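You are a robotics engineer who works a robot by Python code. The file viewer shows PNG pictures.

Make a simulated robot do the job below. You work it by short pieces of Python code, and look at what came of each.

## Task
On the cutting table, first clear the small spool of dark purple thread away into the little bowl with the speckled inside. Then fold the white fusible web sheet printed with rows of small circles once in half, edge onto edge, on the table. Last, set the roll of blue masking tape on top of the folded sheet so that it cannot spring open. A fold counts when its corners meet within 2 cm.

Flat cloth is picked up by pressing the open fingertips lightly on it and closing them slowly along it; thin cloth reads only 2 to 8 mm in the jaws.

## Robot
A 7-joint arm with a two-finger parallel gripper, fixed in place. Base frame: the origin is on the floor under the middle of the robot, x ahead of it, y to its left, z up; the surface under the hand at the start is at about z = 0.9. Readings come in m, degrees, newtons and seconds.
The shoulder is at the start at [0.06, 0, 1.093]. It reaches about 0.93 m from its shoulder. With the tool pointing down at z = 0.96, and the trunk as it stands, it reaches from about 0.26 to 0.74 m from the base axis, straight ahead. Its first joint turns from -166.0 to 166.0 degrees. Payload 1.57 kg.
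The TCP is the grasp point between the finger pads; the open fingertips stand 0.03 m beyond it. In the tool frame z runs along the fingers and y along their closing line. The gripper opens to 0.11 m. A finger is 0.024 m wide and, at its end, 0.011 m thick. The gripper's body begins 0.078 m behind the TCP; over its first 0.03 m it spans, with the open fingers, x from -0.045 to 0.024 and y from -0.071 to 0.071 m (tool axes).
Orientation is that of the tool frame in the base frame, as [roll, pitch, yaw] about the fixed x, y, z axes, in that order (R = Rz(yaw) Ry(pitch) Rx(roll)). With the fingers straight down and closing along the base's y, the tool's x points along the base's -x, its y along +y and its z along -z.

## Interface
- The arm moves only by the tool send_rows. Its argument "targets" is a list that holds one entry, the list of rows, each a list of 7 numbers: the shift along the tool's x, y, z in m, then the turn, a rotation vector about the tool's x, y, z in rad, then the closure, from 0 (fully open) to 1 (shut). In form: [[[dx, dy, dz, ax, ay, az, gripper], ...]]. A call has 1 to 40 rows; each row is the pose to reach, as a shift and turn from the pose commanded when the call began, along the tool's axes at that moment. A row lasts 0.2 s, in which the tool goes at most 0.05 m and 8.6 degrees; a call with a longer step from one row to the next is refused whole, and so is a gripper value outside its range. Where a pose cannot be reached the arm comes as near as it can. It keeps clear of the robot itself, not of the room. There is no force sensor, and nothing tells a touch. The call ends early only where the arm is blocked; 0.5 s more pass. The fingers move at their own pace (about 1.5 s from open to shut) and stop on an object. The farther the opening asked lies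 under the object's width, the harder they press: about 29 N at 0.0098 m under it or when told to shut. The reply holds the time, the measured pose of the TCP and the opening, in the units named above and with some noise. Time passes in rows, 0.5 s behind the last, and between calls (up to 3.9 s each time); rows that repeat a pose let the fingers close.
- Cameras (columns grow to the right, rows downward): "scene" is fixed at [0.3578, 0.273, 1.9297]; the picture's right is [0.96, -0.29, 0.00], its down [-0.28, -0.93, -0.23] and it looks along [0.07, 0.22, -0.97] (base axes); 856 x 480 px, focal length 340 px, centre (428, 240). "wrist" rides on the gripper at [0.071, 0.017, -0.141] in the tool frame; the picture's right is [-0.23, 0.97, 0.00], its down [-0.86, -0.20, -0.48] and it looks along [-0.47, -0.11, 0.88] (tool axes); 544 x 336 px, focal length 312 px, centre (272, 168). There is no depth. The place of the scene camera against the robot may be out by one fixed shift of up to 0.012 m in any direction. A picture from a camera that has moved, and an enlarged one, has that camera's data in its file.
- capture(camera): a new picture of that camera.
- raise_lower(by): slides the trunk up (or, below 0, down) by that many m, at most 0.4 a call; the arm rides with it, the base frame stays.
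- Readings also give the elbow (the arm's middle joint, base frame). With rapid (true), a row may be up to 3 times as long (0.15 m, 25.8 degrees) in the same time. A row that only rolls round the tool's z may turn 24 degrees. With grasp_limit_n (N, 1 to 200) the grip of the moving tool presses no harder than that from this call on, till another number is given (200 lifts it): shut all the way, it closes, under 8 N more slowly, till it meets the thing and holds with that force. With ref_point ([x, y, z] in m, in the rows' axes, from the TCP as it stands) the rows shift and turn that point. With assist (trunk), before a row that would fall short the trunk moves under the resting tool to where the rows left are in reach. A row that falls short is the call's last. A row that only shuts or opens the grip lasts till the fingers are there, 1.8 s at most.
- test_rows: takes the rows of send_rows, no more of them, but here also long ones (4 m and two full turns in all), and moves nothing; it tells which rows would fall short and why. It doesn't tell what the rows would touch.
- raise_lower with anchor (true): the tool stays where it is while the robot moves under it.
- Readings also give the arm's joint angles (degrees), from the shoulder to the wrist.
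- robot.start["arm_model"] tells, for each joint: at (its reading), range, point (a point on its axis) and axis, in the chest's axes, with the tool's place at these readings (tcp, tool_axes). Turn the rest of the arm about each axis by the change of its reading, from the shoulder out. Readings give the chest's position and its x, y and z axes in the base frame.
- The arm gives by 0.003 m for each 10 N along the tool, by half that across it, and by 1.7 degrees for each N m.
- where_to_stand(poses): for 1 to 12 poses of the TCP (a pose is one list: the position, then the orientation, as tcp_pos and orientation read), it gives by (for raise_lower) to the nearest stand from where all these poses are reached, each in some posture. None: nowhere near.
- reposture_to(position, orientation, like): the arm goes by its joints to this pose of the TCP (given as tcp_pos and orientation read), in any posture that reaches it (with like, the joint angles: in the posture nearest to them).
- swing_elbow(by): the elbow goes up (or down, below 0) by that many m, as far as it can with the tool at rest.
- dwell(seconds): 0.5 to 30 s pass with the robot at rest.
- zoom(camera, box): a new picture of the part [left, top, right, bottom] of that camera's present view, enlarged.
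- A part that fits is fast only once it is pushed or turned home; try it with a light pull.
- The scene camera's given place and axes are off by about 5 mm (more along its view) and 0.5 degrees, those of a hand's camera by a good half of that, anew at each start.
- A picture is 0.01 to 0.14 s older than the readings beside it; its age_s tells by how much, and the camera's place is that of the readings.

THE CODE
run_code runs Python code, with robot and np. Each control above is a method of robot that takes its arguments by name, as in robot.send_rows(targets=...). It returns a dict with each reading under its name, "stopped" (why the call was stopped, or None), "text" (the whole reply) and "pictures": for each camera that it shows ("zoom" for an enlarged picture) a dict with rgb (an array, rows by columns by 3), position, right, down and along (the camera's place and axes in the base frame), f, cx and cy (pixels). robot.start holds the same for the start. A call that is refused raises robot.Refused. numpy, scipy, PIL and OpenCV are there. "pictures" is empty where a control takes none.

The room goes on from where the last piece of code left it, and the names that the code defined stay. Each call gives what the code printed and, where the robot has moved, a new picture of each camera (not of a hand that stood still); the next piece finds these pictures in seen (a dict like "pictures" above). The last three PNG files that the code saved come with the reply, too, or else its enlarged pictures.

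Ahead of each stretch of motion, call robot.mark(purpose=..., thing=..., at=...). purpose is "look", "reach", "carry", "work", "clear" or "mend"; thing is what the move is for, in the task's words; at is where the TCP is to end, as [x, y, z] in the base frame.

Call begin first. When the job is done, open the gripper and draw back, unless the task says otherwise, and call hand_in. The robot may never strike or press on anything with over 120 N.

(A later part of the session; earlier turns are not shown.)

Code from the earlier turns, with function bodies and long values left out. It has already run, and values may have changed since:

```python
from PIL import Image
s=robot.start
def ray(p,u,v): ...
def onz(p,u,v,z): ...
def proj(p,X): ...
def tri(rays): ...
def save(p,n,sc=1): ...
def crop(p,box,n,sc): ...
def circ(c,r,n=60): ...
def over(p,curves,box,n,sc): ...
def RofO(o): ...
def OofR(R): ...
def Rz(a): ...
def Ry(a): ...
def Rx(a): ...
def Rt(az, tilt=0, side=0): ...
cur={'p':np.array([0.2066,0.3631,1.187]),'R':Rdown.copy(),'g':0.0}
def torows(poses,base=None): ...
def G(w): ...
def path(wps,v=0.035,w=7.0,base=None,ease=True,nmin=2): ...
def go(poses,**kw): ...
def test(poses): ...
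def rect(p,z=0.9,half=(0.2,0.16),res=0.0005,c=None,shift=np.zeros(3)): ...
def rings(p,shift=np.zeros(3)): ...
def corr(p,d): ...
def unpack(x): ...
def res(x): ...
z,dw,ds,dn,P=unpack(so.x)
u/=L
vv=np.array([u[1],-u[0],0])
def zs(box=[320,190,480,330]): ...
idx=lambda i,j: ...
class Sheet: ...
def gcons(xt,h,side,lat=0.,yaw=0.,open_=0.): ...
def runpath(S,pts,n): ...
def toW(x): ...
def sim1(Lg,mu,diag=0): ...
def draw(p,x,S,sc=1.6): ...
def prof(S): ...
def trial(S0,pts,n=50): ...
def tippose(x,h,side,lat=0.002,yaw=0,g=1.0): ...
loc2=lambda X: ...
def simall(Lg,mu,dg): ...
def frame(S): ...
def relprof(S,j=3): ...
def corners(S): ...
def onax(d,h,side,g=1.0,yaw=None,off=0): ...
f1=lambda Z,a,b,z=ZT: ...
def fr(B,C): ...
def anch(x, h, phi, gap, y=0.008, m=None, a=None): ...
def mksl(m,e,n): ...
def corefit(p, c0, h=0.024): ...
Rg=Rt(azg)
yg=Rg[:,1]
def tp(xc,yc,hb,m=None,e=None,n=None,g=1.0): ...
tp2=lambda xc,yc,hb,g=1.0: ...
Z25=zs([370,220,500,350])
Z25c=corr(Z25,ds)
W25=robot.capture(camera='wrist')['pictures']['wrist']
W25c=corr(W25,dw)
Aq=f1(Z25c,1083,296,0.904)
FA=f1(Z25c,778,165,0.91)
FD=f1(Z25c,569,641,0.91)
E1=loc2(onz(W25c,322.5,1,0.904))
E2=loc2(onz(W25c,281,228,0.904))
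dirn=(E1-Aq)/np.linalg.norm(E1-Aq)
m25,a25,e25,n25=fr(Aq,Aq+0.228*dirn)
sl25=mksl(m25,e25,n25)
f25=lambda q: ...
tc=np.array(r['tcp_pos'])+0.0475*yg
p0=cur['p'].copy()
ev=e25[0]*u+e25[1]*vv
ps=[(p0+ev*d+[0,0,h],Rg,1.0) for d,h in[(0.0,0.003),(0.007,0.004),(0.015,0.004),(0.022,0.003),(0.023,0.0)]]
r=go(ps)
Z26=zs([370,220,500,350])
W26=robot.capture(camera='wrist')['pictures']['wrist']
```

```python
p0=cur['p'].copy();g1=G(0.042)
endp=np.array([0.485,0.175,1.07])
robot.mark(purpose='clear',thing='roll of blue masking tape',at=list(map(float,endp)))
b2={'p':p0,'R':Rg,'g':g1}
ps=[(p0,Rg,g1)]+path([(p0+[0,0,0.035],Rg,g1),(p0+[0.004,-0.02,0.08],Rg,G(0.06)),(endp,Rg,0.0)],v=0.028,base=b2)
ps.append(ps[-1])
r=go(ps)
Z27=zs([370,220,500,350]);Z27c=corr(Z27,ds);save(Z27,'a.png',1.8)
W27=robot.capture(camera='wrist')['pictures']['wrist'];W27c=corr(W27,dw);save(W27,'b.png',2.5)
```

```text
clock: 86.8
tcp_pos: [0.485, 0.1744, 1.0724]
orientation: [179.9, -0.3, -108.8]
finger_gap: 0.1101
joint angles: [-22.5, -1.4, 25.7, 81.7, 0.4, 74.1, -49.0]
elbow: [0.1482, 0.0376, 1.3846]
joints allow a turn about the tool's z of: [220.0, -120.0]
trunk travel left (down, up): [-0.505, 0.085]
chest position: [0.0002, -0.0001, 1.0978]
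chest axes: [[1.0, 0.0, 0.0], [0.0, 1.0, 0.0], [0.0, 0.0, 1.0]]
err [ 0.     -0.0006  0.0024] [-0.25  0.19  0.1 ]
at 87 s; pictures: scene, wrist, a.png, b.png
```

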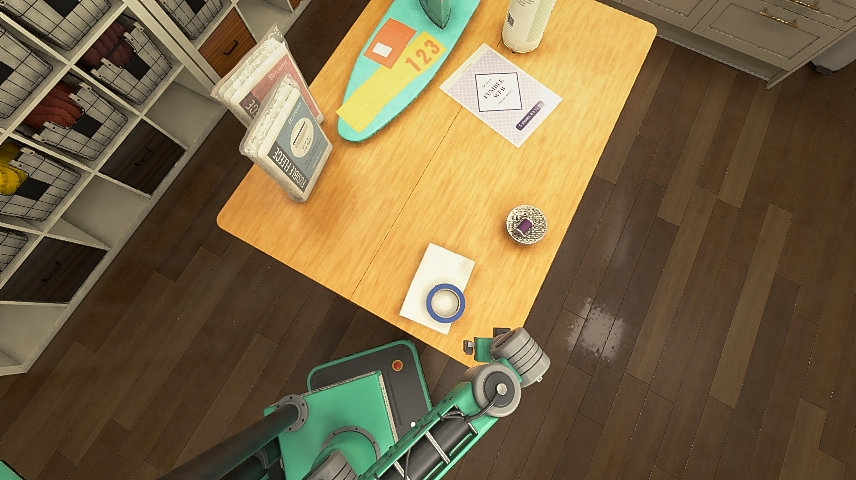

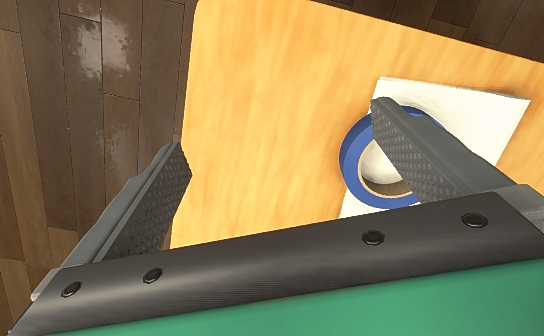

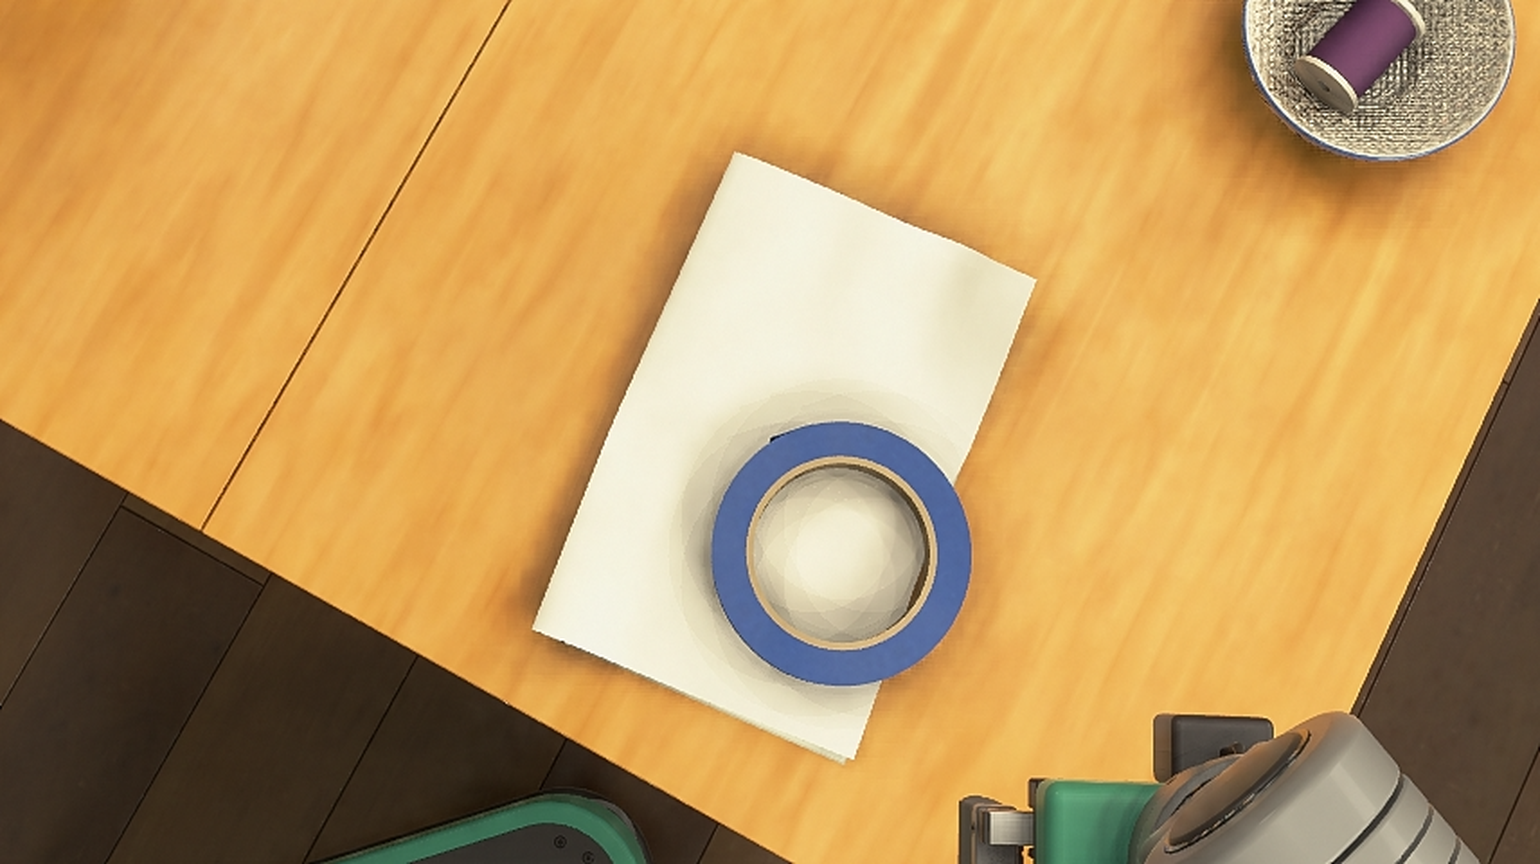

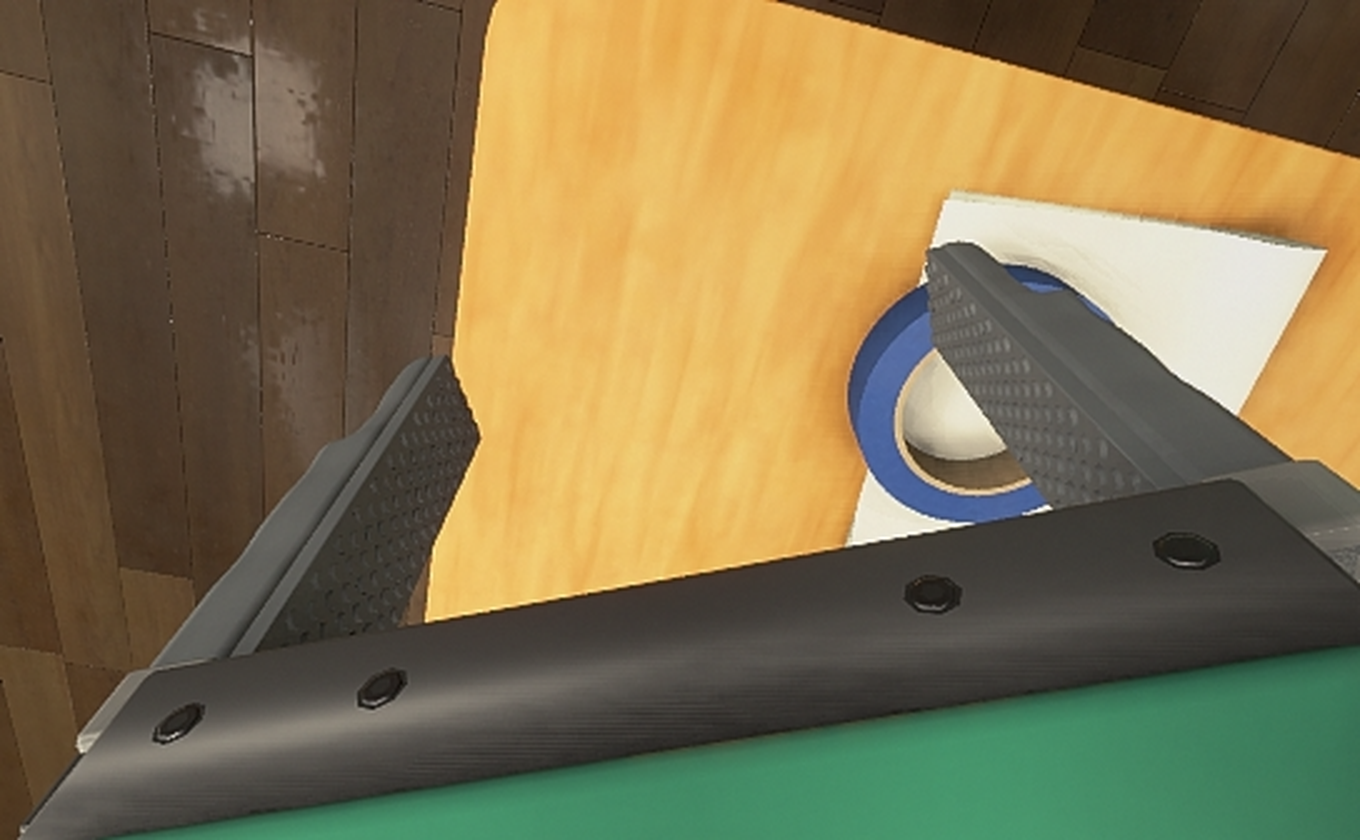

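```python
Za=zs([455,245,490,275]);Zd=zs([430,318,465,345])
Image.fromarray(np.hstack([Za['rgb'],Zd['rgb']])).save('a.png')
Dq,e1=tri([ray(Z27c,855/1.8,759/1.8),ray(W27c,378,79.5)]);Cq,e2=tri([ray(Z27c,846/1.8,764/1.8),ray(W27c,381,76)])
print('D',Dq.round(4),'C',Cq.round(4),np.linalg.norm(Dq-Cq),e1,e2)
Fd,e3=tri([ray(Z27c,532/1.8,629/1.8),ray(W27c,531,100)]);print('foldD',Fd.round(4),np.linalg.norm(Fd-Cq))
for h in(0.902,0.91,0.92,0.93):
    Aq=onz(Z27c,1037/1.8,279/1.8,h);Fa=onz(Z27c,736/1.8,151/1.8,0.91);print(h,'A-D',np.linalg.norm(Aq-Dq).round(4),'A-fold',np.linalg.norm(Aq-Fa).round(4))
print('tape',corefit(Z27c,[0.417,0.309],0.028))
now=robot.capture(camera='scene')['pictures']['scene']
Image.fromarray(np.hstack([s['pictures']['scene']['rgb'][:,200:680],now['rgb'][:,200:680]])).resize((1680,840)).save('b.png')
```

```text
D [0.3962 0.2244 0.9015] C [0.3919 0.2235 0.8995] 0.004757392414135762 [np.float64(1.3927080042973317e-06), np.float64(1.3927080044411484e-06)] [np.float64(6.56476987280756e-05), np.float64(6.564769872800324e-05)]
foldD [0.2787 0.3177 0.9125] 0.14784791363979669
0.902 A-D 0.2264 A-fold 0.1483
0.91 A-D 0.2249 A-fold 0.1476
0.92 A-D 0.2234 A-fold 0.1474
0.93 A-D 0.2224 A-fold 0.1479
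tape (array([0.4159, 0.3089, 0.0414]), 48)
at 87 s; pictures: a.png, b.png
```

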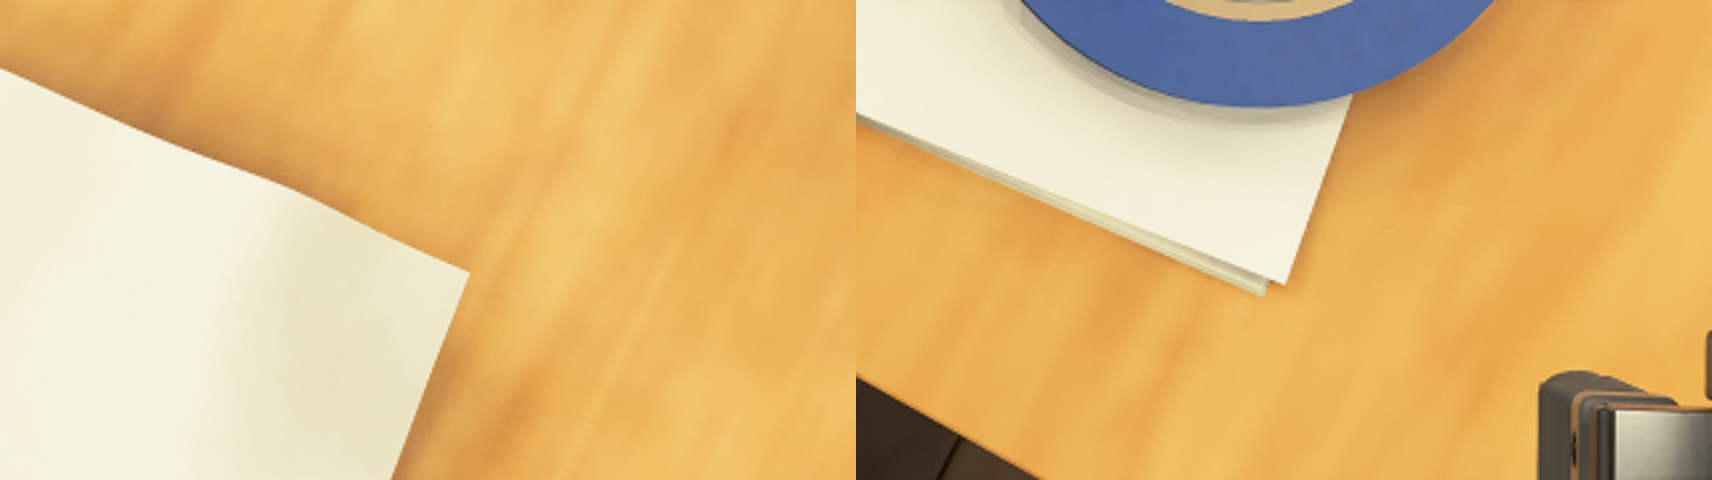

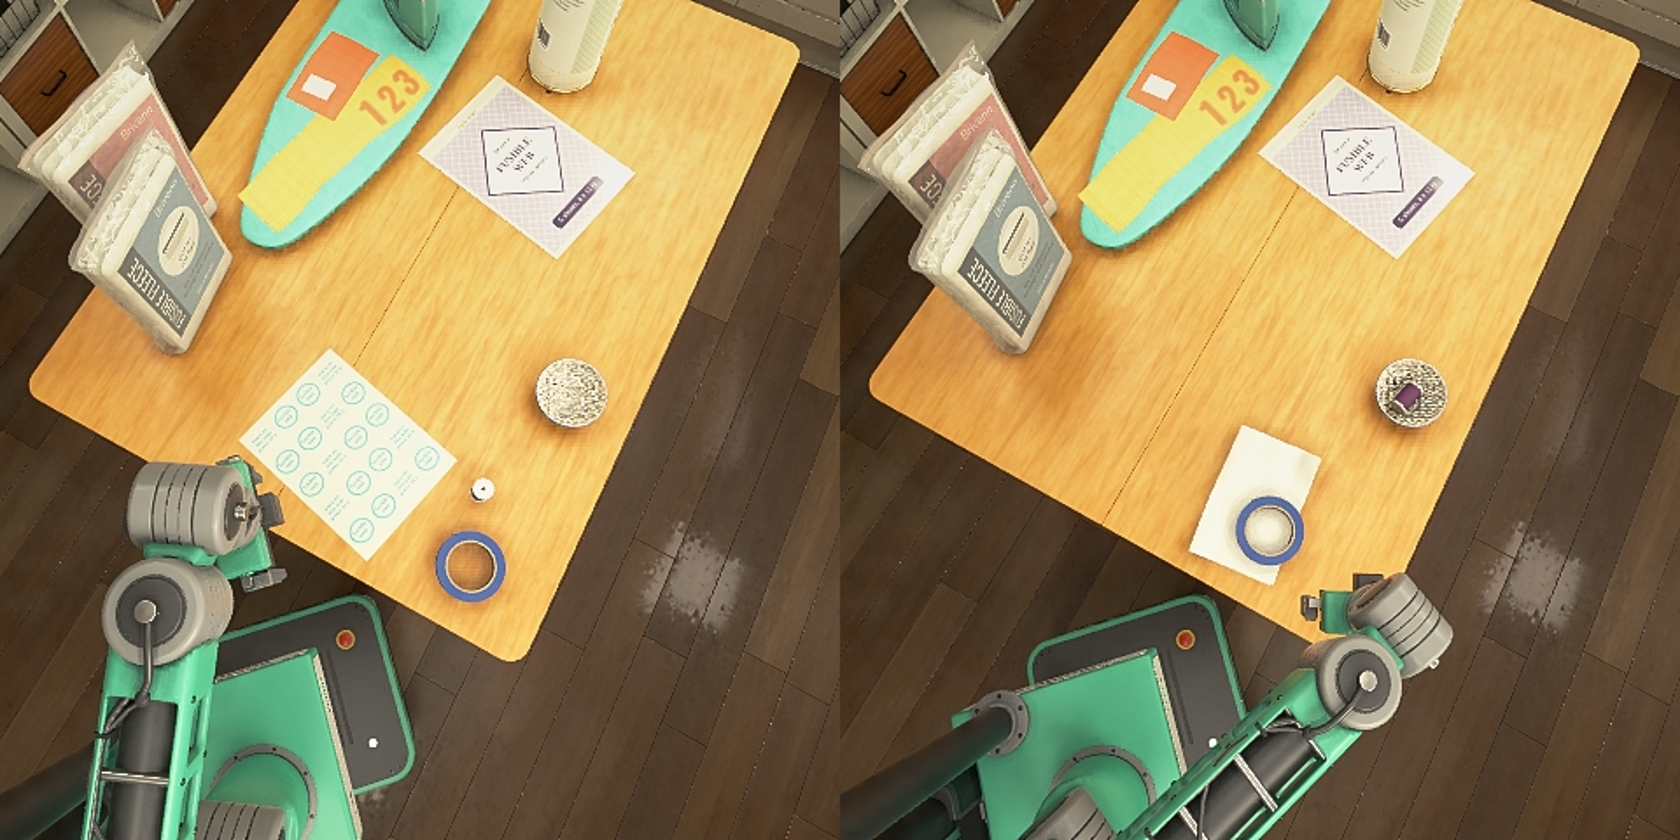

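Request:
hand_in()

```text
Handed in.
```

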